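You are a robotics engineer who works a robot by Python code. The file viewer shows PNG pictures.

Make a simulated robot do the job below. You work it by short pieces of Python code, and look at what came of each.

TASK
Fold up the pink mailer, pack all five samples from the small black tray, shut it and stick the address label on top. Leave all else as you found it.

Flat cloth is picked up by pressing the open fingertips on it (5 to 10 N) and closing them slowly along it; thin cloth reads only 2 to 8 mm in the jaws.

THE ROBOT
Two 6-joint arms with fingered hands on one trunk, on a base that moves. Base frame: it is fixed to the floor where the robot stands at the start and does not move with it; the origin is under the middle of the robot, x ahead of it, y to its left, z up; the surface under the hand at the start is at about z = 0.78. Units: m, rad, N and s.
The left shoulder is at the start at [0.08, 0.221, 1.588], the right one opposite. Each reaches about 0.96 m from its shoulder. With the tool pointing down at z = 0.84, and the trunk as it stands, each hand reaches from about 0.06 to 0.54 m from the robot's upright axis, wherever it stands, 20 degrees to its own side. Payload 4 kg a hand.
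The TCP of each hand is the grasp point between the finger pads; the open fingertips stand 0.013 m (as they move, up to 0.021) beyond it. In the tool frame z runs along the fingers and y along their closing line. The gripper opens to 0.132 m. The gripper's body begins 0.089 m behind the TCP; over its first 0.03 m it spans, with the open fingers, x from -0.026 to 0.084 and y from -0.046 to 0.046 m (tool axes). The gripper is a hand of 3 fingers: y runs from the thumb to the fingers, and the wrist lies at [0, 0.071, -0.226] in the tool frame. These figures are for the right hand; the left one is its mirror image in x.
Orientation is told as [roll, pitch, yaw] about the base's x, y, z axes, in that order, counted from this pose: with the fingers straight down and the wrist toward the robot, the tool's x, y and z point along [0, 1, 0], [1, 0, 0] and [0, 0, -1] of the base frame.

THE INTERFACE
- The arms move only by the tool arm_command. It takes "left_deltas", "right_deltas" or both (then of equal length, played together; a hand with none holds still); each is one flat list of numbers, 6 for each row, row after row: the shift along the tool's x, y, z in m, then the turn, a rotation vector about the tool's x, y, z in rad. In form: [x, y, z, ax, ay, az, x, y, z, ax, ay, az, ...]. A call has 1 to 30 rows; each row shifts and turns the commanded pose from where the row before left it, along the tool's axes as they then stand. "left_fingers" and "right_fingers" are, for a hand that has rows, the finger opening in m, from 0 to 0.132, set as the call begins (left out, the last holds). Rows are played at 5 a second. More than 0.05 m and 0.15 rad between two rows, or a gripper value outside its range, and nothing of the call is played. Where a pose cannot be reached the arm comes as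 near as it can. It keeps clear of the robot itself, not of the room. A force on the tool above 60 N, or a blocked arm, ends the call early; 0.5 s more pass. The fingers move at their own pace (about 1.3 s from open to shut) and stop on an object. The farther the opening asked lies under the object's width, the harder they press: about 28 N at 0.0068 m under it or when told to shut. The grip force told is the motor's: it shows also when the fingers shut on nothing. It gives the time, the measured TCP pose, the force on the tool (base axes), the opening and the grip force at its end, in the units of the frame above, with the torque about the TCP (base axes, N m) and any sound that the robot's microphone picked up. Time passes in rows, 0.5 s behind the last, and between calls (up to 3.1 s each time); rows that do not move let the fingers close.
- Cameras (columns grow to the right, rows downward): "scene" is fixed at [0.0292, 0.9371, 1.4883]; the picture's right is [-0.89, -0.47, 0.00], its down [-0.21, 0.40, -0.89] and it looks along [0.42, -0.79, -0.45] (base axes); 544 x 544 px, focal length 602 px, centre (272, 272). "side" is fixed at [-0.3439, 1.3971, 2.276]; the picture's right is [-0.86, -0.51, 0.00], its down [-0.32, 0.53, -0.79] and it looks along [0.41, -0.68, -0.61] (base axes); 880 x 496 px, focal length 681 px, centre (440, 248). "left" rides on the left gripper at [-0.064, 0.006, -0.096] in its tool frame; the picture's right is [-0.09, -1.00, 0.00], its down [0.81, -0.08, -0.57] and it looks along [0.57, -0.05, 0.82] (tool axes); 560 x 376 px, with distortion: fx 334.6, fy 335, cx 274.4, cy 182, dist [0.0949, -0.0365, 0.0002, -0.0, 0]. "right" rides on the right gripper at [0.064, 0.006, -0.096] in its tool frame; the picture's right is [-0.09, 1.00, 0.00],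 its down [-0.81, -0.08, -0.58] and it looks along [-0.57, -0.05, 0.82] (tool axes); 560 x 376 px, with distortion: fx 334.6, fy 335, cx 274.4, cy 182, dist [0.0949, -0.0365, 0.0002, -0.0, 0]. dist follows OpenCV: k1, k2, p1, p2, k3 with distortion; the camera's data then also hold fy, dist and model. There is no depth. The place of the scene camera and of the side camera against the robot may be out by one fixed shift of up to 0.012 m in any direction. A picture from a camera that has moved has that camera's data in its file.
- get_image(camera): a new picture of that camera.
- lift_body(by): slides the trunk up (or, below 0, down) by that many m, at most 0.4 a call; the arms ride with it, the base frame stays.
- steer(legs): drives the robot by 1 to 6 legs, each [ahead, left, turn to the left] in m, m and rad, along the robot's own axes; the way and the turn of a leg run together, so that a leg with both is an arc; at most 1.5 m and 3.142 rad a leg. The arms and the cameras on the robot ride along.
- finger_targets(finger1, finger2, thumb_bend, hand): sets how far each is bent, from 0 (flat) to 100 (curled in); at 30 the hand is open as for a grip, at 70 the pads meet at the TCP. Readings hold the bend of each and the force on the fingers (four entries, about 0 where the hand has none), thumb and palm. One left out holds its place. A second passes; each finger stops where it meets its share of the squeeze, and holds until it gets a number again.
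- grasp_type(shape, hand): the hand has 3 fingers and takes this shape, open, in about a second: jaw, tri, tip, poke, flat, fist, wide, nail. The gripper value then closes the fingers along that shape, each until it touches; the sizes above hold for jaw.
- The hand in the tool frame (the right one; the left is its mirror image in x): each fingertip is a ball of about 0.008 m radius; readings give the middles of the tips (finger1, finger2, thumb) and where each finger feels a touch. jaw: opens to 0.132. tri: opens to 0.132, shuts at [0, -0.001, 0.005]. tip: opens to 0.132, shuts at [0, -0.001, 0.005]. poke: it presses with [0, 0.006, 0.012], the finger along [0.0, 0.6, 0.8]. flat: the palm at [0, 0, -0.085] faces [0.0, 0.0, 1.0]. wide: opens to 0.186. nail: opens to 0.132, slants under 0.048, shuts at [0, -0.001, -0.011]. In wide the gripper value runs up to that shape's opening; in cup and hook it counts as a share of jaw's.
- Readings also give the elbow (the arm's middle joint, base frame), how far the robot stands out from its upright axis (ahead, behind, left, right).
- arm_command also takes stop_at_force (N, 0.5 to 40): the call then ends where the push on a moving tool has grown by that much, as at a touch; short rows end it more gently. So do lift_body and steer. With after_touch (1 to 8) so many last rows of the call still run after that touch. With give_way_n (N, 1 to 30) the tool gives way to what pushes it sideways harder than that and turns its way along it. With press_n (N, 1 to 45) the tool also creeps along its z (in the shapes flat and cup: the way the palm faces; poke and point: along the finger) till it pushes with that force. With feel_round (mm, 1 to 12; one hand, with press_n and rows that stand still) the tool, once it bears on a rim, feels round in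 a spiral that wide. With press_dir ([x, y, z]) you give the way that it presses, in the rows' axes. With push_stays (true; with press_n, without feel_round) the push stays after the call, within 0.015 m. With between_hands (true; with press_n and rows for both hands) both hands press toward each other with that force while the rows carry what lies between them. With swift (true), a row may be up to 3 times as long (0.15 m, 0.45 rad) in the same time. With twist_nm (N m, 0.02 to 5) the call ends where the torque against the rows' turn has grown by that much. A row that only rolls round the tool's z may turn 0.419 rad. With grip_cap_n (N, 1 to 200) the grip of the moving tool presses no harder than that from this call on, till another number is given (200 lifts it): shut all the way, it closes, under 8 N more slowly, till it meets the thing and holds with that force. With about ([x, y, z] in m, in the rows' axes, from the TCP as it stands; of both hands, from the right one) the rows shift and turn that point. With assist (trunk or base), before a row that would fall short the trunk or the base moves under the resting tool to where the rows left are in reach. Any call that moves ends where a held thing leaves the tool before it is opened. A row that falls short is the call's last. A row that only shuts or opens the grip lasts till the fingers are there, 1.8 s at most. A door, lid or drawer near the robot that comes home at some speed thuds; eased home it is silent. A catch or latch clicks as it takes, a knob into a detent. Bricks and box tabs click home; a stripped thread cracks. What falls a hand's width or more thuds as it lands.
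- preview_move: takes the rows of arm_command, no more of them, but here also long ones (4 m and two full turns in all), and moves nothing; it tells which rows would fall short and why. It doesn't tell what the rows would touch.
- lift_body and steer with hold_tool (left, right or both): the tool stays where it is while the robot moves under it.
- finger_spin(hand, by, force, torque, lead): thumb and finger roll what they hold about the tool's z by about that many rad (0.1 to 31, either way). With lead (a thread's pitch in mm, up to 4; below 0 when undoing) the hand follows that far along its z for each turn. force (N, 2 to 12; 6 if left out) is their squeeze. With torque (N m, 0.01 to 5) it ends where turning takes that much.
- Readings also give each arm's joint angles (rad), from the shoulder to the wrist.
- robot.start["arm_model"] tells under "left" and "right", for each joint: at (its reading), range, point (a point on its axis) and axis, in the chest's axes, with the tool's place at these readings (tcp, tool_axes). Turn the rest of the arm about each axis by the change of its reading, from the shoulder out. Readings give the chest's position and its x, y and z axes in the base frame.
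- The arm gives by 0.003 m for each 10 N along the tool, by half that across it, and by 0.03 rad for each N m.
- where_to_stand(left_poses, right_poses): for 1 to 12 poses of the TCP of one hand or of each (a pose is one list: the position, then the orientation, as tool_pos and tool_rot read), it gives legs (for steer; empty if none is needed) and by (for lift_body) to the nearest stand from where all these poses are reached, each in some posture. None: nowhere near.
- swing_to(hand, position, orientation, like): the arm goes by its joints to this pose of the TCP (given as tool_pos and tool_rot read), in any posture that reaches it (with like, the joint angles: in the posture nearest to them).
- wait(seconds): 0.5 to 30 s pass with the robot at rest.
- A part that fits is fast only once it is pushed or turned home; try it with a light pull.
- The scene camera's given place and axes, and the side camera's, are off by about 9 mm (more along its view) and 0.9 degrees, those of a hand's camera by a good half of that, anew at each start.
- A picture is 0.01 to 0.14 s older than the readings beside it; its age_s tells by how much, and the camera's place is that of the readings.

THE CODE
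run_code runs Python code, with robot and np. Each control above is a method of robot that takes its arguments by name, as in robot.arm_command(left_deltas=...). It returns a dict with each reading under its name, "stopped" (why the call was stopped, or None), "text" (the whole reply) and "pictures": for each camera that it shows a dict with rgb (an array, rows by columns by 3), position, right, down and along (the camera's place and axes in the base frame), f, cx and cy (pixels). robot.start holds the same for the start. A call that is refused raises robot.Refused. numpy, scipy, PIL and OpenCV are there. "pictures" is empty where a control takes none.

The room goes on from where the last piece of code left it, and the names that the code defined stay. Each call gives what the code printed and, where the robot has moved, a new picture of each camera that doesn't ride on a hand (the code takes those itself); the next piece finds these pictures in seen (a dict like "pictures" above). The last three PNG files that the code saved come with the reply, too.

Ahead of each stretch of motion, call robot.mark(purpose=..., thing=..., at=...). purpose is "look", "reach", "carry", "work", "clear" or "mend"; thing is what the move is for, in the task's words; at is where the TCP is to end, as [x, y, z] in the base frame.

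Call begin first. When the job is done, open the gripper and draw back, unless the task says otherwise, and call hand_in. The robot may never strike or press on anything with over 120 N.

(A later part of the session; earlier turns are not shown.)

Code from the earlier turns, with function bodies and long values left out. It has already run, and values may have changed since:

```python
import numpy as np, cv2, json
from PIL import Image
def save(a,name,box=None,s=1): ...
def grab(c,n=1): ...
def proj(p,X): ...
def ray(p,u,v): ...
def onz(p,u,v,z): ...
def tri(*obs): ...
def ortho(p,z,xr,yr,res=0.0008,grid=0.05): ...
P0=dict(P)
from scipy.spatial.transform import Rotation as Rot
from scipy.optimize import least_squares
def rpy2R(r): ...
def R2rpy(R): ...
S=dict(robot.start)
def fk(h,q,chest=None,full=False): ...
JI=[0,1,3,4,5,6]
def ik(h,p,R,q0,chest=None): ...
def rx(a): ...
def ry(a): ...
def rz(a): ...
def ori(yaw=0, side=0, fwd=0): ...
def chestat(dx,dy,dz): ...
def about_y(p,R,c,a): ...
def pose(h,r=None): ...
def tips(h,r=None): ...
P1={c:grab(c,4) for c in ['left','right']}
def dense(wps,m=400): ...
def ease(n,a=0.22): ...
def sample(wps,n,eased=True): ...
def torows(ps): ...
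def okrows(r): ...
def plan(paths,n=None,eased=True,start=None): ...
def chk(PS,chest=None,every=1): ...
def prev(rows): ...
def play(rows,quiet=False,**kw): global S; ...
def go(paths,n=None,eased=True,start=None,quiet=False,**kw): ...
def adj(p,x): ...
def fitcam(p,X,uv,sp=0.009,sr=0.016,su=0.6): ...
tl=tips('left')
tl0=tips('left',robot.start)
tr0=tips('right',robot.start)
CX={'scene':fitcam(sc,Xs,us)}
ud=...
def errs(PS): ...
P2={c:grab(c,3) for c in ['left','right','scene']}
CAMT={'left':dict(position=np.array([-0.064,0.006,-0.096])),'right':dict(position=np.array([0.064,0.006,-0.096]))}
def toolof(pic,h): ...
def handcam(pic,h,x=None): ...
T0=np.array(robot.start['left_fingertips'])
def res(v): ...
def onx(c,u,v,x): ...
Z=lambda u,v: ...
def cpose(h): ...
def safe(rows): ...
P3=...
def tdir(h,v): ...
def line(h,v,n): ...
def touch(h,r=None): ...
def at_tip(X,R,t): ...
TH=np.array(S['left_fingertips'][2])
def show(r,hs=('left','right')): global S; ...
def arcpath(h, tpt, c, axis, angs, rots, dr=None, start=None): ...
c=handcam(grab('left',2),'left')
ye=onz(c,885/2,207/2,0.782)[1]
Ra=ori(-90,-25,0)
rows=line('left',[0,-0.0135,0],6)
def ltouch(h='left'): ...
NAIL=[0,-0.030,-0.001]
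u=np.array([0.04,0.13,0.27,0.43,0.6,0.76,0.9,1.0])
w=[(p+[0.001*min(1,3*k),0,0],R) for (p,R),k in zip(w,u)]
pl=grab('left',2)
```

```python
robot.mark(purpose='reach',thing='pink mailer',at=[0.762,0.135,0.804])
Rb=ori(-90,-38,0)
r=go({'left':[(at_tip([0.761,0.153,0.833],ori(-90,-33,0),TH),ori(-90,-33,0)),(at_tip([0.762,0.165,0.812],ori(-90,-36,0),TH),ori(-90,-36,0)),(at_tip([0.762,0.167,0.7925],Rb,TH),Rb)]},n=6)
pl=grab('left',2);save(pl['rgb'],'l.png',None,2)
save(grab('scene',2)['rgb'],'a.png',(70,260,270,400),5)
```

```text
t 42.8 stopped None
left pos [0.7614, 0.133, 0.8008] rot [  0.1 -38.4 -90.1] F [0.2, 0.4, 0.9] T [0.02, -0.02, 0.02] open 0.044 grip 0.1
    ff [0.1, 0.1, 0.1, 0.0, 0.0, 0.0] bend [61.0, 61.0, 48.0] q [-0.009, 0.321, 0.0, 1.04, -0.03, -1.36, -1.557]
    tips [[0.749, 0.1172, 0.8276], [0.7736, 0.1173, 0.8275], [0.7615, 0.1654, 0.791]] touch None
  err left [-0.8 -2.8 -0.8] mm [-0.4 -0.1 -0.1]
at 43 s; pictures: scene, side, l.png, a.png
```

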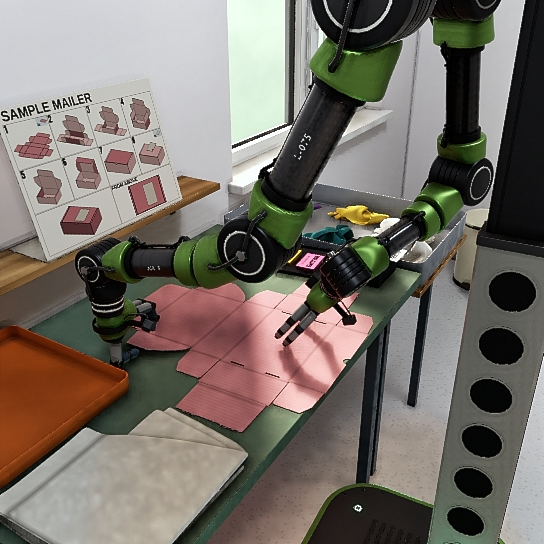

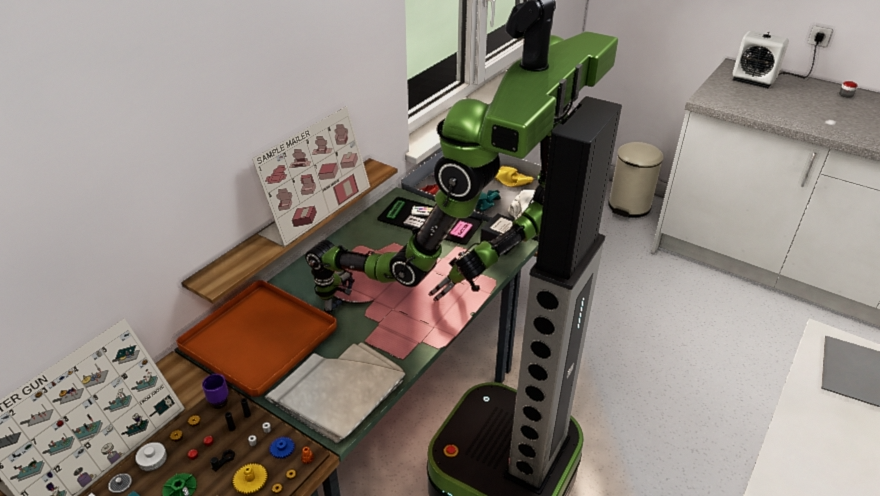

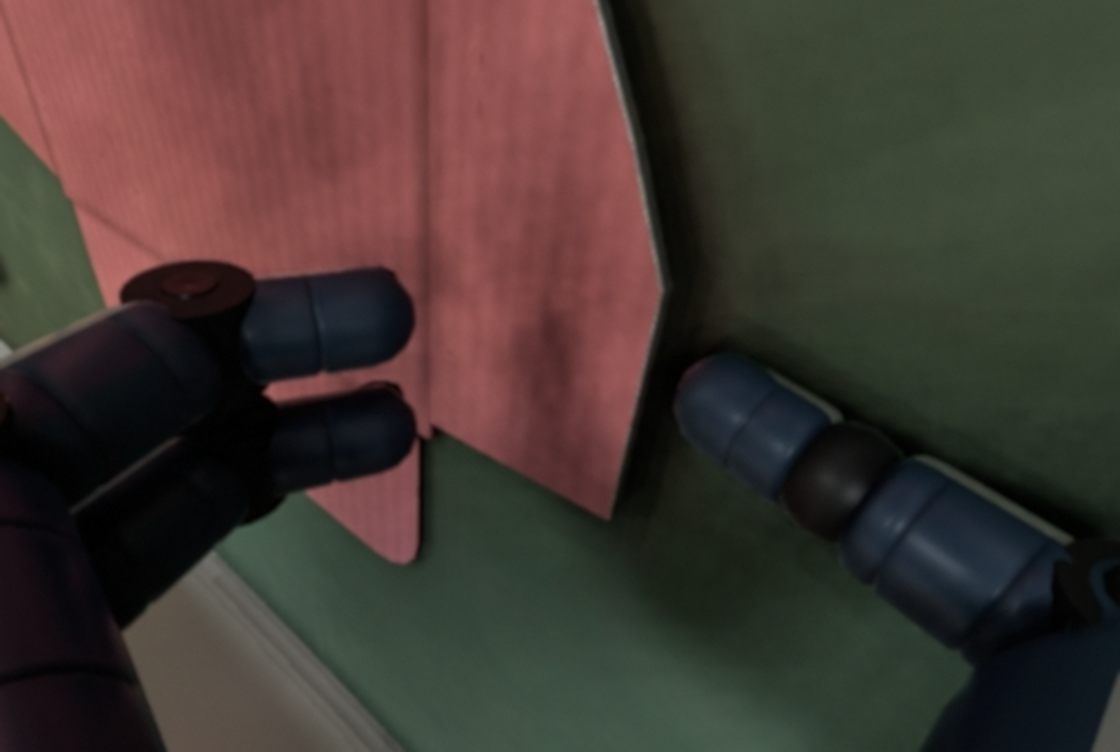

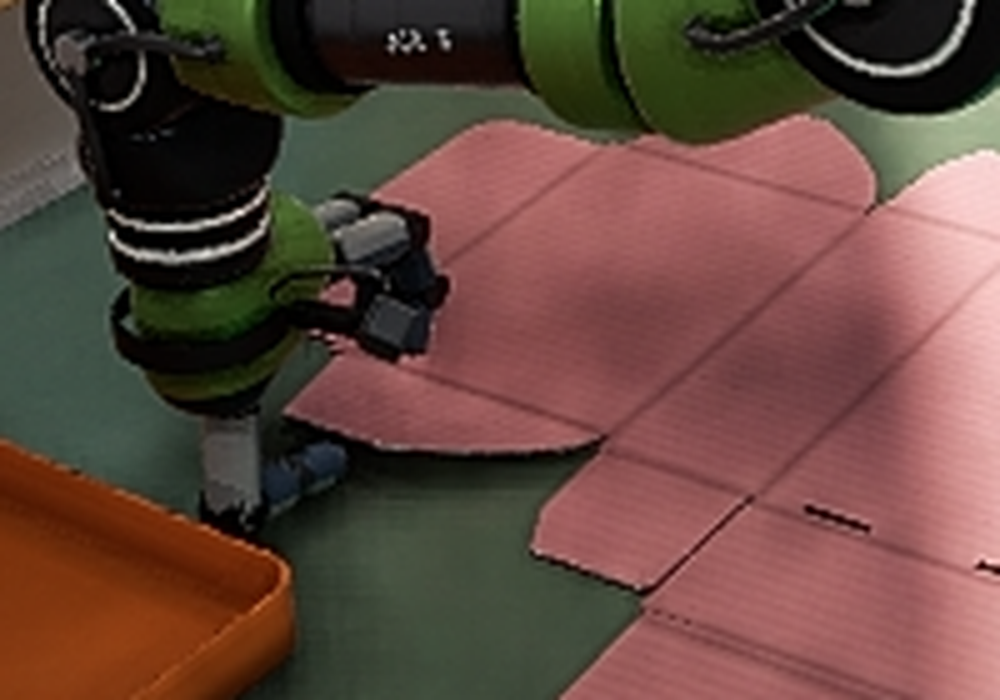

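```python
# name -> pixel (2x pictures); prefix L/R = side
obs=[('left',P0['left'],{'LB':(470,357),'LF':(735,374),'Ln':(332,338),'LIb':(476,547),'LIf':(673,555),'LEb':(466,449),'LEc':(375,444),'LEbf':(717,465),'LTf':(865,381),'Ls1':(509,354),'Ls2':(562,357),'Ls3':(647,363),'Ls4':(699,366),'LOb':(466,460)}),
 ('left',P1['left'],{'LB':(805,383),'LF':(1073,400),'Ln':(675,363),'LIb':(750,567),'LWf':(474,439),'LWb':(562,442),'Lc':(420,346),'LEb':(768,470),'LWr':(434,349),'LEc':(681,464),'Ls1':(845,380),'Ls4':(1039,391)}),
 ('left',P2['left'],{'LB':(1099,224),'Ln':(897,248),'Lc':(598,316),'LWr':(611,316),'LEb':(1082,355),'LEc':(950,376)}),
 ('left',P3['left'],{'LWb':(712,73),'LWf':(679,231),'Lc':(503,267),'LWr':(503,252),'Lfr':(491,266),'Rc':(82,162)}),
 ('right',P3['right'],{'RB':(328,94),'Rs1':(316,43),'Rn':(405,210),'REc':(217,205),'RWb':(317,286),'RWf':(348,324),'Rc':(461,329),'Rfr':(470,328),'LB':(961,5),'Ln':(856,149),'LEc':(1063,93),'Lc':(773,289),'ROb':(103,117)})]
keys=sorted({k[1:] for _,_,o in obs for k in o})
def b2w(bp,uv,z=0.782):
    c,s=np.cos(bp[2]),np.sin(bp[2]);return np.array([bp[0]+c*uv[0]-s*uv[1],bp[1]+s*uv[0]+c*uv[1],z])
bp0=np.array([0.515,-0.017,0.02]);init={}
for h,pic,o in obs:
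    for k,uv in o.items():
        X=onz(handcam(pic,h),uv[0]/2,uv[1]/2,0.782)[:2]-bp0[:2];c,s=np.cos(bp0[2]),np.sin(bp0[2])
        init.setdefault(k[1:],[c*X[0]+s*X[1],abs(-s*X[0]+c*X[1])])
TR0=np.array(robot.start['right_fingertips'])
def res2(v):
    xs={'left':v[:6],'right':v[6:12]};bp=v[12:15];D={k:v[15+2*i:17+2*i] for i,k in enumerate(keys)};n0=15+2*len(keys)
    out=[v[0:3]/0.005,v[3:6]/0.009,v[6:9]/0.005,v[9:12]/0.009,(D['B']*[1,1]+D['F']*[1,-1])/0.0002,[(D['s1'][0]+D['s4'][0])/0.0003,(D['s1'][1]-D['s4'][1])/0.0002,(D['Ib'][1]-D['If'][1])/0.0003,(D['Ib'][0]+D['If'][0])/0.0005,(D['Wb'][1]-D['Wf'][1])/0.0003]]
    for j,(h,pic,o) in enumerate(obs):
        c=handcam(pic,h,xs[h]);dp=v[n0+3*j:n0+3*j+3];c['position']=c['position']+dp;out.append(dp/0.001)
        for k,uv in o.items():
            out.append((proj(c,b2w(bp,D[k[1:]]*[1,1 if k[0]=='L' else -1]))-np.array(uv)/2)/0.8)
    c=adj(CAMT['left'],xs['left'])
    out+=[(proj(c,T0[2])-[471,186])/2.5,(proj(c,T0[0])-[54,121])/3,(proj(c,T0[1])-[73,180])/3,(proj(c,[-0.0002,-0.0306,-0.0122])-[359,201])/2,(proj(c,[-0.0123,0.029,-0.0112])-[181,159])/2,(proj(c,[0.0123,0.029,-0.0112])-[187,214])/2]
    c=adj(CAMT['right'],xs['right'])
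    out+=[(proj(c,[0,-0.0507,0.004])-[143,168])/2.5,(proj(c,[0.012,0.0497,0.005])-[425,118])/2.5,(proj(c,[-0.012,0.0497,0.005])-[415,174])/2.5]
    return np.concatenate([np.ravel(o) for o in out])
rr=least_squares(res2,np.r_[CX['left'],np.zeros(6),bp0,np.concatenate([init[k] for k in keys]),np.zeros(3*len(obs))])
v=rr.x;CX['left']=v[:6];CX['right']=v[6:12];BP0=v[12:15]
print(np.round(v[:15],4),'rms',np.sqrt(np.mean(rr.fun**2)),np.abs(rr.fun).max())
D={k:v[15+2*i:17+2*i] for i,k in enumerate(keys)}
for k in keys: print(k,np.round(D[k]*1000,1))
save(ortho(handcam(P3['right'],'right'),0.782,(0.53,0.72),(-0.25,-0.05),res=0.0002,grid=0.01),'a.png')
save(ortho(handcam(P0['left'],'left'),0.782,(0.35,0.69),(0.05,0.29),res=0.0003,grid=0.02),'b.png')
```

```text
[-3.900e-03 -9.000e-04 -5.300e-03 -8.000e-04 -3.100e-03 -3.700e-03
  1.000e-04 -2.200e-03 -6.200e-03  1.000e-03  5.100e-03 -3.600e-03
  5.169e-01 -1.830e-02  1.880e-02] rms 0.5909928667673693 2.6185403756667824
B [ 79.  116.8]
Eb [ 80.6 188.9]
Ebf [-84.4 190.2]
Ec [137.7 189.1]
F [-79.  116.8]
Ib [ 71.4 283. ]
If [-71.5 283. ]
Ob [ 79.2 199.6]
Tf [-155.7  116. ]
Wb [221.1 177.3]
Wf [275.  177.4]
Wr [299.3 109.3]
c [306.4 108.8]
fr [307.1 103.1]
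n [157.4 108.7]
s1 [ 56.3 112.5]
s2 [ 24.7 112.5]
s3 [-25.8 112.9]
s4 [-56.3 112.5]
at 43 s; pictures: a.png, b.png
```

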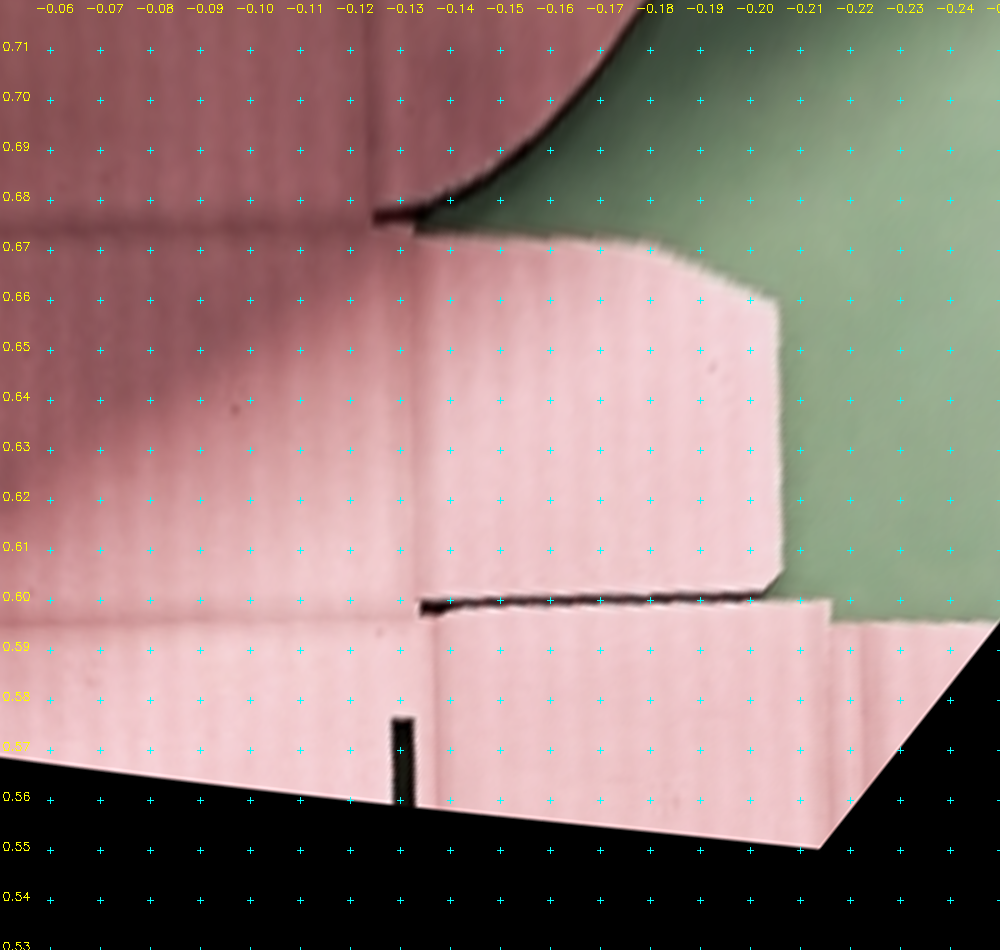

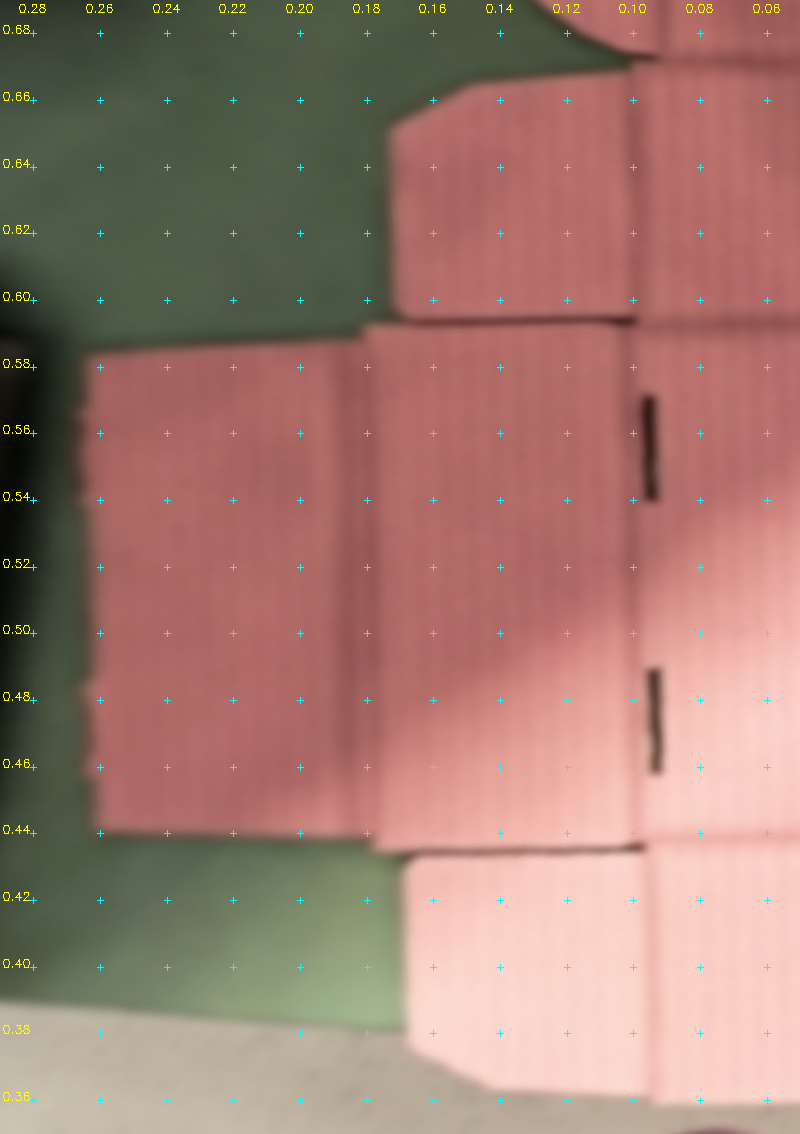

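```python
A_,B_,HB,HF,HO,SP,HI=0.077,0.119,0.079,0.0787,0.079,0.0065,0.0785
ZB=0.781
def hinge(p,ax,a):
    M=np.eye(4);Rm=Rot.from_rotvec(np.array(ax,float)*np.radians(a)).as_matrix();M[:3,:3]=Rm;M[:3,3]=np.array(p,float)-Rm@np.array(p,float);return M
def model(bp,st):
    g=lambda k:st.get(k,0.)
    W=np.eye(4);W[:3,:3]=rz(np.degrees(bp[2]));W[:3,3]=[bp[0],bp[1],ZB]
    T={'floor':W};PL={}
    T['back']=W@hinge([A_,0,0],[0,-1,0],g('back'));T['lid']=T['back']@hinge([0.156,0,0],[0,-1,0],g('lid'));T['flap']=T['lid']@hinge([0.3065,0,0],[0,-1,0],g('flap'))
    T['front']=W@hinge([-A_,0,0],[0,1,0],g('front'))
    PL['floor']=[(77,119),(77,-119),(-77,-119),(-77,119)];PL['back']=[(77,116),(156,116),(156,-116),(77,-116)]
    PL['lid']=[(156,108),(306.5,108),(306.5,-108),(156,-108)];PL['flap']=[(306.5,103),(360,103),(373,97),(379,85),(379,-85),(373,-97),(360,-103),(306.5,-103)]
    PL['front']=[(-77,116),(-155.7,116),(-155.7,9),(-146,5),(-146,-5),(-155.7,-9),(-155.7,-116),(-77,-116)]
    for s,n in [(1,'L'),(-1,'R')]:
        T['wing'+n]=T['lid']@hinge([0,s*0.108,0],[s,0,0],g('wing'+n))
        T['eb'+n]=T['back']@hinge([0,s*0.116,0],[s,0,0],g('eb'+n));T['ef'+n]=T['front']@hinge([0,s*0.116,0],[s,0,0],g('ef'+n))
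        T['out'+n]=W@hinge([0,s*B_,0],[s,0,0],g('out'+n));T['sp'+n]=T['out'+n]@hinge([0,s*0.198,0],[s,0,0],g('sp'+n));T['in'+n]=T['sp'+n]@hinge([0,s*0.2045,0],[s,0,0],g('in'+n))
        m=lambda L:[(u,s*v) for u,v in L]
        PL['wing'+n]=m([(158,108),(160,121),(168,137),(181,153),(200,167),(221,177.4),(275,177.4),(299.3,108)])
        ear=[(80.5,116),(80.5,185),(85,189),(138,189),(151,164),(154,116)]
        PL['eb'+n]=m(ear);PL['ef'+n]=m([(-u,v) for u,v in ear])
        PL['out'+n]=m([(79.5,119),(79.5,198),(-79.5,198),(-79.5,119)]);PL['sp'+n]=m([(75.5,198),(75.5,204.5),(-75.5,204.5),(-75.5,198)])
        PL['in'+n]=m([(75.5,204.5),(71.5,283),(-71.5,283),(-75.5,204.5)])
    pt=lambda k,u,v,w=0:(T[k]@np.array([u/1000,v/1000,w/1000,1]))[:3]
    return {k:np.array([pt(k,u,v) for u,v in L]) for k,L in PL.items()},pt
def cam(c,n=2):
    p=grab(c,n);return handcam(p,c) if c in ('left','right') else adj(p,CX[c])
def overlay(c,bp,st,box=None,s=2,name='o.png',pts=None):
    im=Image.fromarray(c['rgb']);box=box or (0,0,im.width,im.height);im=im.crop(box);im=np.array(im.resize((int(im.width*s),int(im.height*s)),Image.LANCZOS))
    polys,_=model(bp,st)
    for k,L in polys.items():
        for a,b in zip(L,np.roll(L,-1,0)):
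            X=a+np.linspace(0,1,max(2,int(np.linalg.norm(b-a)/0.004)))[:,None]*(b-a);d=X-c['position'];zz=d@c['along']
            okk=(zz>0.01)&(np.hypot(d@c['right'],d@c['down'])<1.15*zz)
            for u,v in (proj(c,X[okk])-box[:2])*s: cv2.circle(im,(int(u),int(v)),1,(0,255,255),-1)
    for X in (pts if pts is not None else []):
        u,v=(proj(c,X)-box[:2])*s;cv2.drawMarker(im,(int(u),int(v)),(255,255,0),cv2.MARKER_CROSS,10,1)
    if name: Image.fromarray(im).save(name)
    return im
_,pt=model(BP0,{})
Xs=np.array([pt('floor',79,116.8),pt('floor',-79,116.8),pt('floor',79,-116.8),pt('floor',-79,-116.8),pt('floor',157.4,112),pt('floor',157.4,-112),pt('floor',71.5,283),pt('floor',-71.5,283),pt('floor',275,177.4),pt('floor',71.5,-283),pt('floor',-71.5,-283),tl[2],tl[1],tl0[2],tl0[1],tr0[2]])
us=np.array([[221,361.25],[291,382.5],[272.5,308.75],[335,324.5],[190.5,350.25],[242.75,301.75],[178.75,410],[246.5,433.5],[125.75,352],[303,281],[355.5,292],[218.4,228],[158,218.2],[200+618/6,90+935/6],[200+213/6,90+873/6],[200+1223/6,90+712/6]])
CX['scene']=fitcam(P0['scene'],Xs,us)
Xd=np.array([pt('floor',79,116.8),pt('floor',-79,116.8),pt('floor',79,-116.8),pt('floor',157.4,112),pt('floor',157.4,-112),pt('floor',71.5,283),pt('floor',-71.5,283),pt('floor',275,177.4),tl[2],tl[1]])
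CX['side']=fitcam(P0['side'],Xd,ud)
def fitstate(obs,bp,st,free,prior=None):
    # obs: (cam,(panel,u,v),(px,py)); free: names among x,y,yaw and creases
    def unpack(x):
        b=np.array(bp,float);s=dict(st)
        for k,val in zip(free,x):
            if k in 'x y yaw'.split(): b[['x','y','yaw'].index(k)]=bp[['x','y','yaw'].index(k)]+val*(0.001 if k!='yaw' else np.pi/180)
            else: s[k]=st.get(k,0)+val
        return b,s
    def f(x):
        b,s=unpack(x);_,pt=model(b,s)
        return np.r_[np.concatenate([proj(c,pt(*P))-np.array(uv) for c,P,uv in obs]),np.array(x)*0.02]
    r=least_squares(f,np.zeros(len(free)));b,s=unpack(r.x)
    print('bp',np.round(b[:2],4),round(np.degrees(b[2]),2),{k:round(v,1) for k,v in s.items()},'res',np.round(r.fun[:-len(free)],1).tolist());return b,s
sc=cam('scene',4);cl=cam('left');cr=cam('right')
Zs=lambda u,v:(70+u/5,260+v/5)
BP,ST=fitstate([(sc,('floor',79,116.8),Zs(750,497)),(sc,('floor',157.4,112),Zs(606,438)),(sc,('floor',157.4,-112),Zs(868,210)),(sc,('ebL',138,189),Zs(532,551)),(sc,('wingL',275,177.4),Zs(283,412)),
 (cl,('lid',306.5,108.8),(431/2,440/2)),(cl,('wingL',221,177.4),(661/2,289/2)),(cl,('wingL',275,177.4),(608/2,520/2)),(cl,('lid',306.5,-108.8),(65/2,196/2))],BP0,{},['x','y','yaw','wingL'])
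overlay(sc,BP,ST,(100,250,400,450),4,'a.png');overlay(cl,BP,ST,None,2,'l.png');overlay(cr,BP,ST,None,2,'r.png')
```

```text
[-0.0006  0.0143  0.0157  0.0082  0.001  -0.002 ] [[0.2, -0.1], [0.2, -0.2], [-0.4, 0.4], [-0.2, 0.4], [-0.1, 0.1], [-0.7, 1.0], [-0.8, 0.1], [0.3, 0.8], [0.2, 0.1], [0.6, -0.7], [0.9, 0.2], [0.6, -0.6], [1.4, 0.2], [-0.8, -0.9], [-0.2, -0.9], [-1.1, 0.0]]
[-0.0066  0.0108  0.0072 -0.0001  0.0006 -0.0081] [[0.5, -0.5], [1.5, -0.7], [0.2, 0.1], [0.3, -0.5], [-0.4, -0.2], [-1.1, -0.0], [-0.6, 0.9], [-0.7, 0.6], [0.5, 0.3], [-0.1, 0.1]]
bp [ 0.5186 -0.0199] -1.1 {'wingL': np.float64(12.5)} res [-0.1, -0.2, -1.1, 0.2, 0.9, -0.5, -0.9, -0.7, -0.3, -0.6, 0.7, -0.5, 0.0, 0.6, -0.5, -1.4, 2.8, -0.6]
at 43 s; pictures: a.png, l.png, r.png
```

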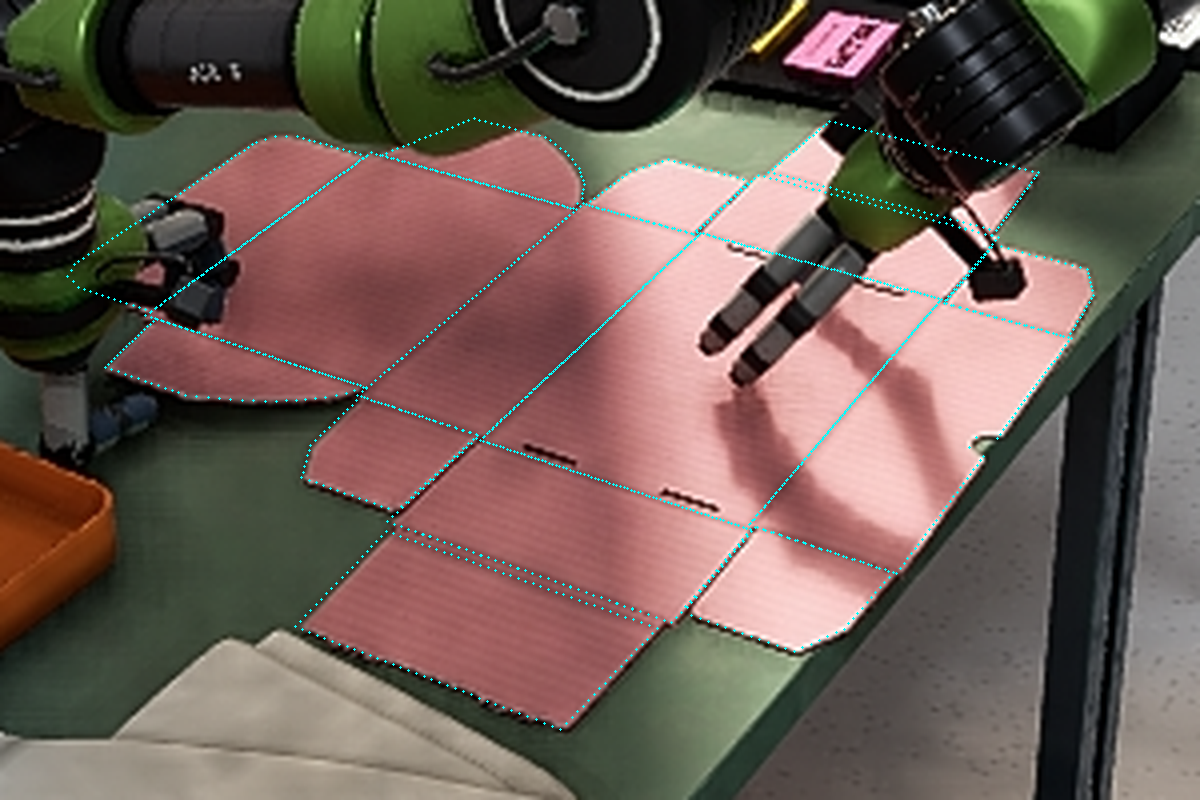

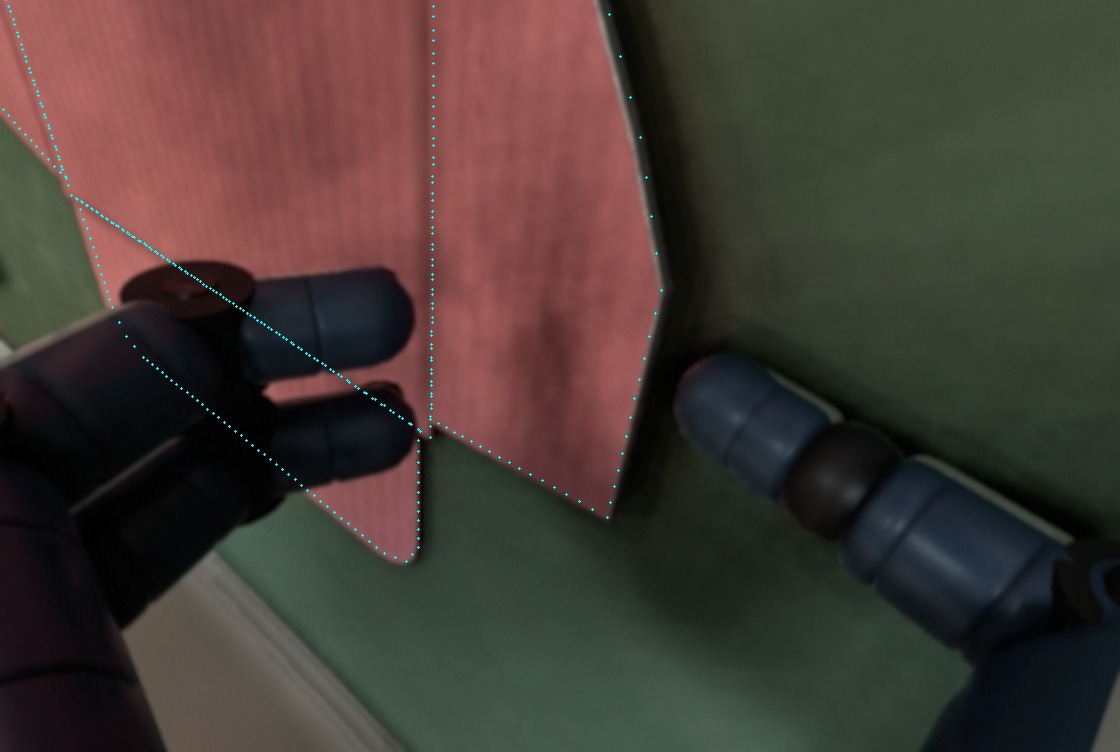

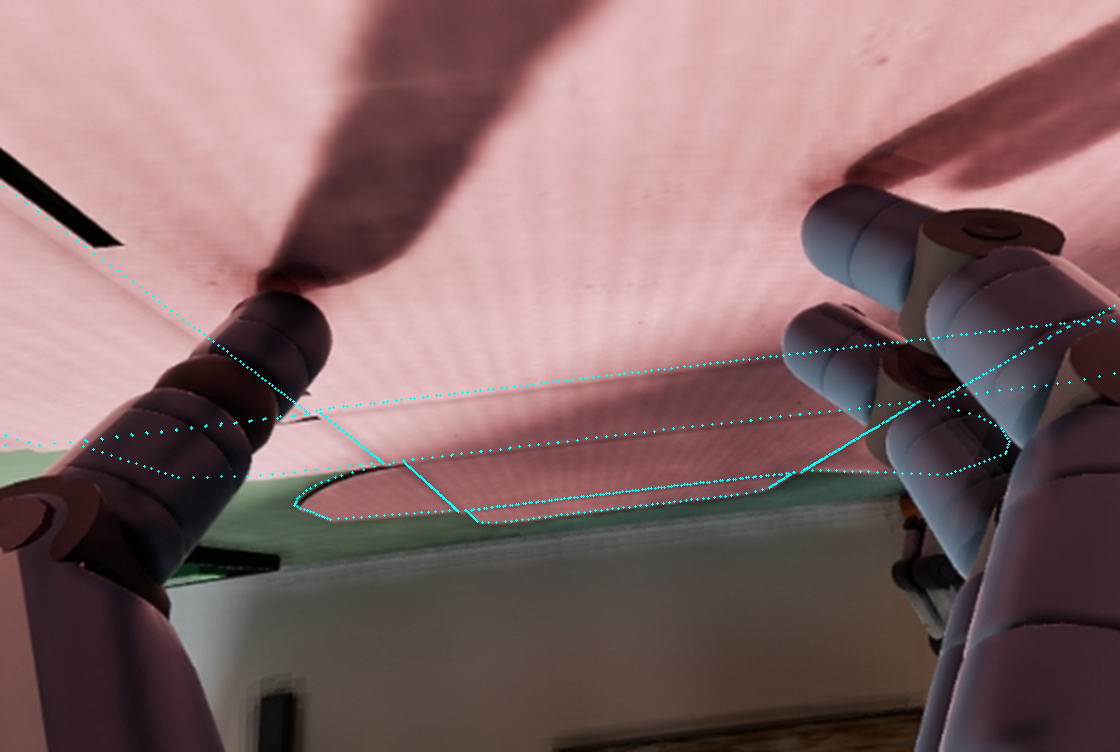

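```python
def caps(a,b,ra,rb,n=4): return [(np.array(a)+(np.array(b)-np.array(a))*t,ra+(rb-ra)*t) for t in np.linspace(0,1,n)]
SH={'nail44':dict(th=[(-0.030,-0.012),(-0.044,-0.028),(-0.062,-0.051),(-0.037,-0.092)],f=[(0.029,-0.011),(0.046,-0.0236),(0.060,-0.049),(0.034,-0.092)]),
    'jaw85':dict(th=[(-0.051,0.004),(-0.056,-0.017),(-0.058,-0.047),(-0.037,-0.092)],f=[(0.050,0.005),(0.057,-0.016),(0.058,-0.046),(0.034,-0.092)])}
def spheres(h,p,R,sh):
    g=SH[sh] if isinstance(sh,str) else sh;rs=[0.008,0.0095,0.011,0.011];out={};sx=1 if h=='right' else -1
    for nm,key,x in [('th','th',0),('f1','f',0.012*sx),('f2','f',-0.012*sx)]:
        J=[(x,)+tuple(j) for j in g[key]]
        out[nm+'tip']=[(np.array(J[0]),0.008)]
        out[nm]=caps(J[0],J[1],rs[0],rs[1])[2:]+caps(J[1],J[2],rs[1],rs[2])+caps(J[2],J[3],rs[2],rs[3],6)
    out['palm']=[(np.array([0,y,z]),0.029) for y,z in [(-0.02,-0.112),(0.02,-0.112),(0,-0.112),(0,-0.135),(0.025,-0.14)]]
    out['cam']=[(np.array([0.070*sx,0.006,-0.106]),0.018),(np.array([0.045*sx,0.006,-0.115]),0.01)]
    out['wrist']=caps((0,0.022,-0.165),(0,0.045,-0.195),0.038,0.04,2)+[(np.array([0,0.071,-0.226]),0.055)]
    return {k:[(p+R@c,r) for c,r in L] for k,L in out.items()}
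def dpoly(X,L):
    n=np.cross(L[1]-L[0],L[2]-L[1]);n/=np.linalg.norm(n);e1=(L[1]-L[0]);e1/=np.linalg.norm(e1);e2=np.cross(n,e1)
    Q=np.stack([(L-L[0])@e1,(L-L[0])@e2],-1).astype(np.float32)*1000;d=X-L[0]
    inn=cv2.pointPolygonTest(Q,(float(d@e1*1000),float(d@e2*1000)),True)/1000
    return np.hypot(d@n,min(inn,0))
def clear(h,p,R,sh,bp,st,thr=0.008,other=None):
    polys,_=model(bp,st);res=[]
    for nm,L in spheres(h,p,R,sh).items():
        t=min(c[2]-r-0.78 for c,r in L)
        if t<thr: res.append((nm,'table',round(t*1000)))
        for k,Pn in polys.items():
            d=min(dpoly(c,Pn)-r-0.001 for c,r in L)
            if d<thr and Pn[:,2].max()>0.785: res.append((nm,k,round(d*1000)))
        if other:
            for n2,L2 in other.items():
                d=min(np.linalg.norm(c-c2)-r-r2 for c,r in L for c2,r2 in L2)
                if d<0.02: res.append((nm,'other '+n2,round(d*1000)))
    return res
def boxR(bp): return rz(np.degrees(bp[2]))
TH=np.array([0,-0.0303,-0.0121])
def lidpose(th,lid,tilt,phi,wing=17,u=243,v=131):
    _,pt=model(BP,{'back':th,'lid':lid,'wingL':wing});X=pt('wingL',u,v,-9)
    R=boxR(BP)@ry(-phi)@ori(-90,-tilt,0);return at_tip(X,R,TH),R
Rs=spheres('right',*pose('right'),'jaw85')
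keysA=[(6,0,52,3),(25,8,58,20),(50,12,66,42),(75,13,74,62),(95,13,80,77),(111,13,84,88)]
wA=[lidpose(*k) for k in keysA]
for k,(p,R) in zip(keysA,wA): print(k,np.round(p+R@TH,3),clear('left',p,R,'nail44',BP,{'back':k[0],'lid':k[1],'wingL':17},other=Rs))
print(clear('right',*pose('right'),'jaw85',BP,{'back':111,'lid':13,'wingL':17},thr=0.04))
R1=boxR(BP)@ori(-90,-42,0)
w0=[(at_tip([0.763,0.146,0.7905],R1,TH),R1)]
PS,rows=plan({'left':w0+wA},n=26);chk(PS);print(safe(rows))
```

```text
(6, 0, 52, 3) [0.763 0.108 0.796] [('thtip', 'wingL', 0), ('th', 'table', 4), ('th', 'wingL', 4)]
(25, 8, 58, 20) [0.744 0.108 0.86 ] [('thtip', 'wingL', 0), ('th', 'wingL', 5)]
(50, 12, 66, 42) [0.691 0.109 0.917] [('thtip', 'wingL', 0), ('th', 'wingL', 6)]
(75, 13, 74, 62) [0.624 0.111 0.944] [('thtip', 'wingL', 0), ('th', 'wingL', 8)]
(95, 13, 80, 77) [0.566 0.112 0.943] [('thtip', 'wingL', 0)]
(111, 13, 84, 88) [0.523 0.113 0.928] [('thtip', 'wingL', 0)]
[('thtip', 'table', 7), ('th', 'table', 17), ('f1tip', 'table', 5), ('f1', 'table', 16), ('f2tip', 'table', 19), ('f2', 'table', 29), ('wrist', 'flap', 27)]
left 26 rows; ik err 0.0897 maxstep 0.16 end [ 0.46 -0.5   1.86  1.27 -1.24 -3.  ] min [-0.03 -0.5   0.96 -0.03 -1.35 -3.  ] max [ 0.46  0.35  1.86  1.34 -0.94 -1.56]
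preview: left hand would fall short: row 19, 20, 21, 22, 23, 24, 25, 26 (row 19: the arm would meet the robot's body; short by 0.016 m and 0.07 rad; the last pose is in reach with the trunk moved by 0.05 m; with assist the robot looks for a place from which the rows are in reach)
left fingertips at the last pose, as now bent (base frame): [[0.464, 0.105, 0.919], [0.465, 0.105, 0.943], [0.524, 0.111, 0.929]]
False
at 43 s; pictures: scene, side
```

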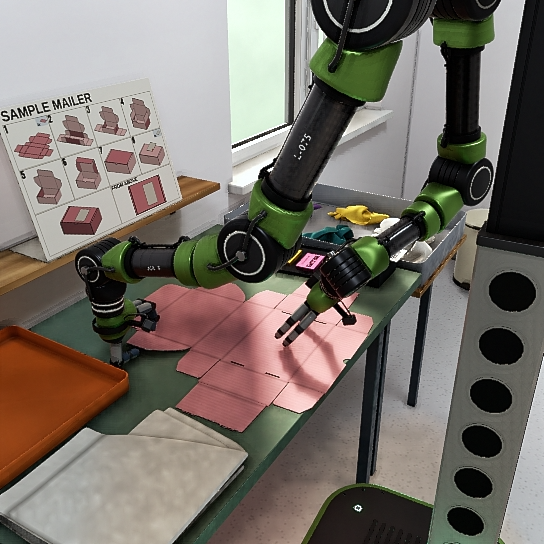

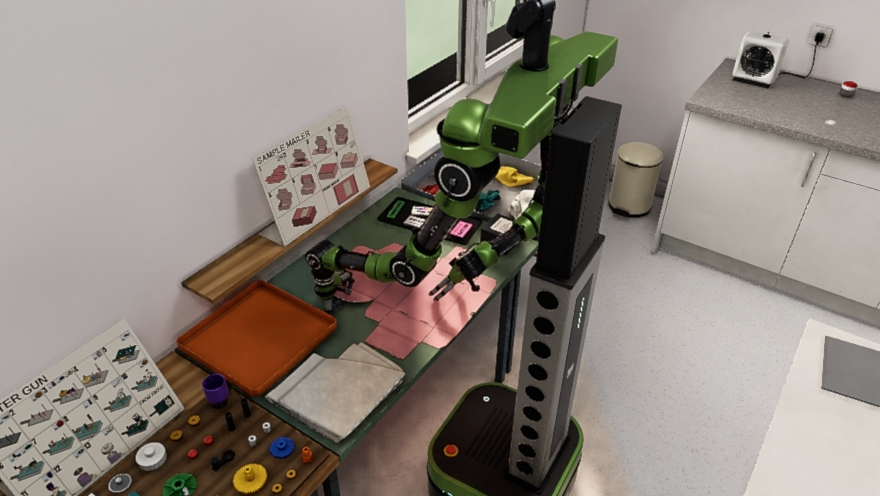

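```python
q=np.array(S['left_joint angles'])
for i,(p,R) in enumerate(PS['left']):
    q,e=ik('left',p,R,q)
    if i>14: print(i,np.round(q[JI],2),round(e,3),np.round(fk('left',q,full=True)[2][3],3),np.round(fk('left',q,full=True)[2][5],3))
print(np.round(fk('right',S['right_joint angles'],full=True)[2],3))
for tilts,phis in [((52,55,58,60,62,64),(3,15,32,48,62,74)),((52,56,62,68,72,75),(3,15,32,48,62,74)),((52,52,52,52,52,52),(3,15,32,48,62,74))]:
    keysA=[(a,b,t,f) for (a,b),t,f in zip([(6,0),(25,8),(50,12),(75,13),(95,13),(111,13)],tilts,phis)]
    wA=[lidpose(*k) for k in keysA]
    print(keysA[-1],clear('left',*wA[-1],'nail44',BP,{'back':111,'lid':13,'wingL':17},other=Rs,thr=0.012))
    PS,rows=plan({'left':w0+wA},n=26);chk(PS);print(safe(rows))
```

```text
15 [ 0.19 -0.27  1.78  0.82 -0.96 -2.3 ] 0.0 [0.215 0.211 1.102] [0.548 0.274 1.043]
16 [ 0.22 -0.31  1.79  0.94 -0.94 -2.44] 0.0 [0.199 0.205 1.105] [0.528 0.279 1.037]
17 [ 0.26 -0.35  1.8   1.06 -0.94 -2.6 ] 0.0 [0.186 0.198 1.109] [0.509 0.285 1.029]
18 [ 0.3  -0.39  1.79  1.18 -0.96 -2.76] 0.0 [0.175 0.191 1.112] [0.492 0.29  1.019]
19 [ 0.35 -0.41  1.77  1.3  -1.   -2.92] 0.0 [0.168 0.183 1.115] [0.475 0.295 1.007]
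20 [ 0.39 -0.44  1.78  1.34 -1.06 -3.  ] 0.009 [0.162 0.175 1.118] [0.462 0.299 1.003]
21 [ 0.42 -0.46  1.81  1.33 -1.11 -3.  ] 0.028 [0.156 0.169 1.12 ] [0.454 0.301 1.008]
22 [ 0.44 -0.48  1.83  1.31 -1.16 -3.  ] 0.046 [0.152 0.164 1.123] [0.447 0.302 1.013]
23 [ 0.45 -0.49  1.84  1.29 -1.19 -3.  ] 0.062 [0.149 0.161 1.124] [0.443 0.303 1.015]
24 [ 0.45 -0.49  1.85  1.28 -1.21 -3.  ] 0.075 [0.147 0.159 1.125] [0.44  0.302 1.016]
25 [ 0.46 -0.5   1.85  1.27 -1.23 -3.  ] 0.084 [0.146 0.158 1.126] [0.438 0.302 1.016]
26 [ 0.46 -0.5   1.86  1.27 -1.24 -3.  ] 0.09 [0.145 0.158 1.127] [0.437 0.302 1.017]
[[ 0.276 -0.218  1.578]
 [ 0.277 -0.218  1.474]
 [ 0.262 -0.252  1.368]
 [ 0.242 -0.299  1.108]
 [ 0.282 -0.21   1.045]
 [ 0.374 -0.004  0.989]
 [ 0.406 -0.045  0.943]]
(111, 13, 64, 74) [('thtip', 'wingL', 0), ('th', 'wingL', 5)]
left 26 rows; ik err 0.0381 maxstep 0.22 end [ 0.29 -0.72  1.96  1.3  -0.69 -3.  ] min [-0.03 -0.72  0.95 -0.03 -1.35 -3.  ] max [ 0.33  0.36  2.01  1.32 -0.69 -1.56]
preview: left hand would fall short: row 20, 21, 22, 23, 24, 25, 26 (row 20: the arm would meet the robot's body; short by 0.007 m and 0.035 rad; no clear posture reaches the last pose from here; it does with the base 0.1 m ahead and 0.0 to the left; it does with the tool turned by [0.07, 0.0, 0.244] rad about the base axes; with assist the robot looks for a place from which the rows are in reach)
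left fingertips at the last pose, as now bent (base frame): [[0.469, 0.086, 0.932], [0.475, 0.085, 0.955], [0.524, 0.112, 0.928]]
False
(111, 13, 75, 74) [('thtip', 'wingL', 0), ('th', 'wingL', 6)]
left 26 rows; ik err 0.0428 maxstep 0.17 end [ 0.48 -0.6   1.89  1.26 -1.09 -3.  ] min [-0.03 -0.6   0.95 -0.03 -1.35 -3.  ] max [ 0.48  0.36  1.93  1.3  -0.96 -1.56]
preview: left hand would fall short: row 19, 20, 21, 22, 23, 24, 25, 26 (row 19: the arm would meet the robot's body; short by 0.015 m and 0.07 rad; the last pose is in reach with the trunk moved by 0.1 m; with assist the robot looks for a place from which the rows are in reach)
left fingertips at the last pose, as now bent (base frame): [[0.465, 0.096, 0.933], [0.471, 0.096, 0.956], [0.524, 0.112, 0.928]]
False
(111, 13, 52, 74) [('thtip', 'wingL', 0), ('th', 'wingL', 3), ('f2tip', 'lid', 10)]
left 26 rows; ik err 0.0230 maxstep 2.30 end [-0.   -0.79  1.86 -0.84  0.31 -0.77] min [-0.19 -0.8   0.95 -0.84 -1.35 -3.  ] max [-0.    0.36  2.07  1.46  0.31 -0.77]
preview: left hand would fall short: row 23, 24, 25, 26 (row 23: joint 6 at its end (1 is at the shoulder); short by 0.007 m and 0.035 rad; another posture of the arm reaches the last pose; with assist the robot looks for a place from which the rows are in reach)
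left fingertips at the last pose, as now bent (base frame): [[0.475, 0.075, 0.93], [0.482, 0.075, 0.953], [0.524, 0.112, 0.928]]
False
at 43 s; pictures: scene, side
```

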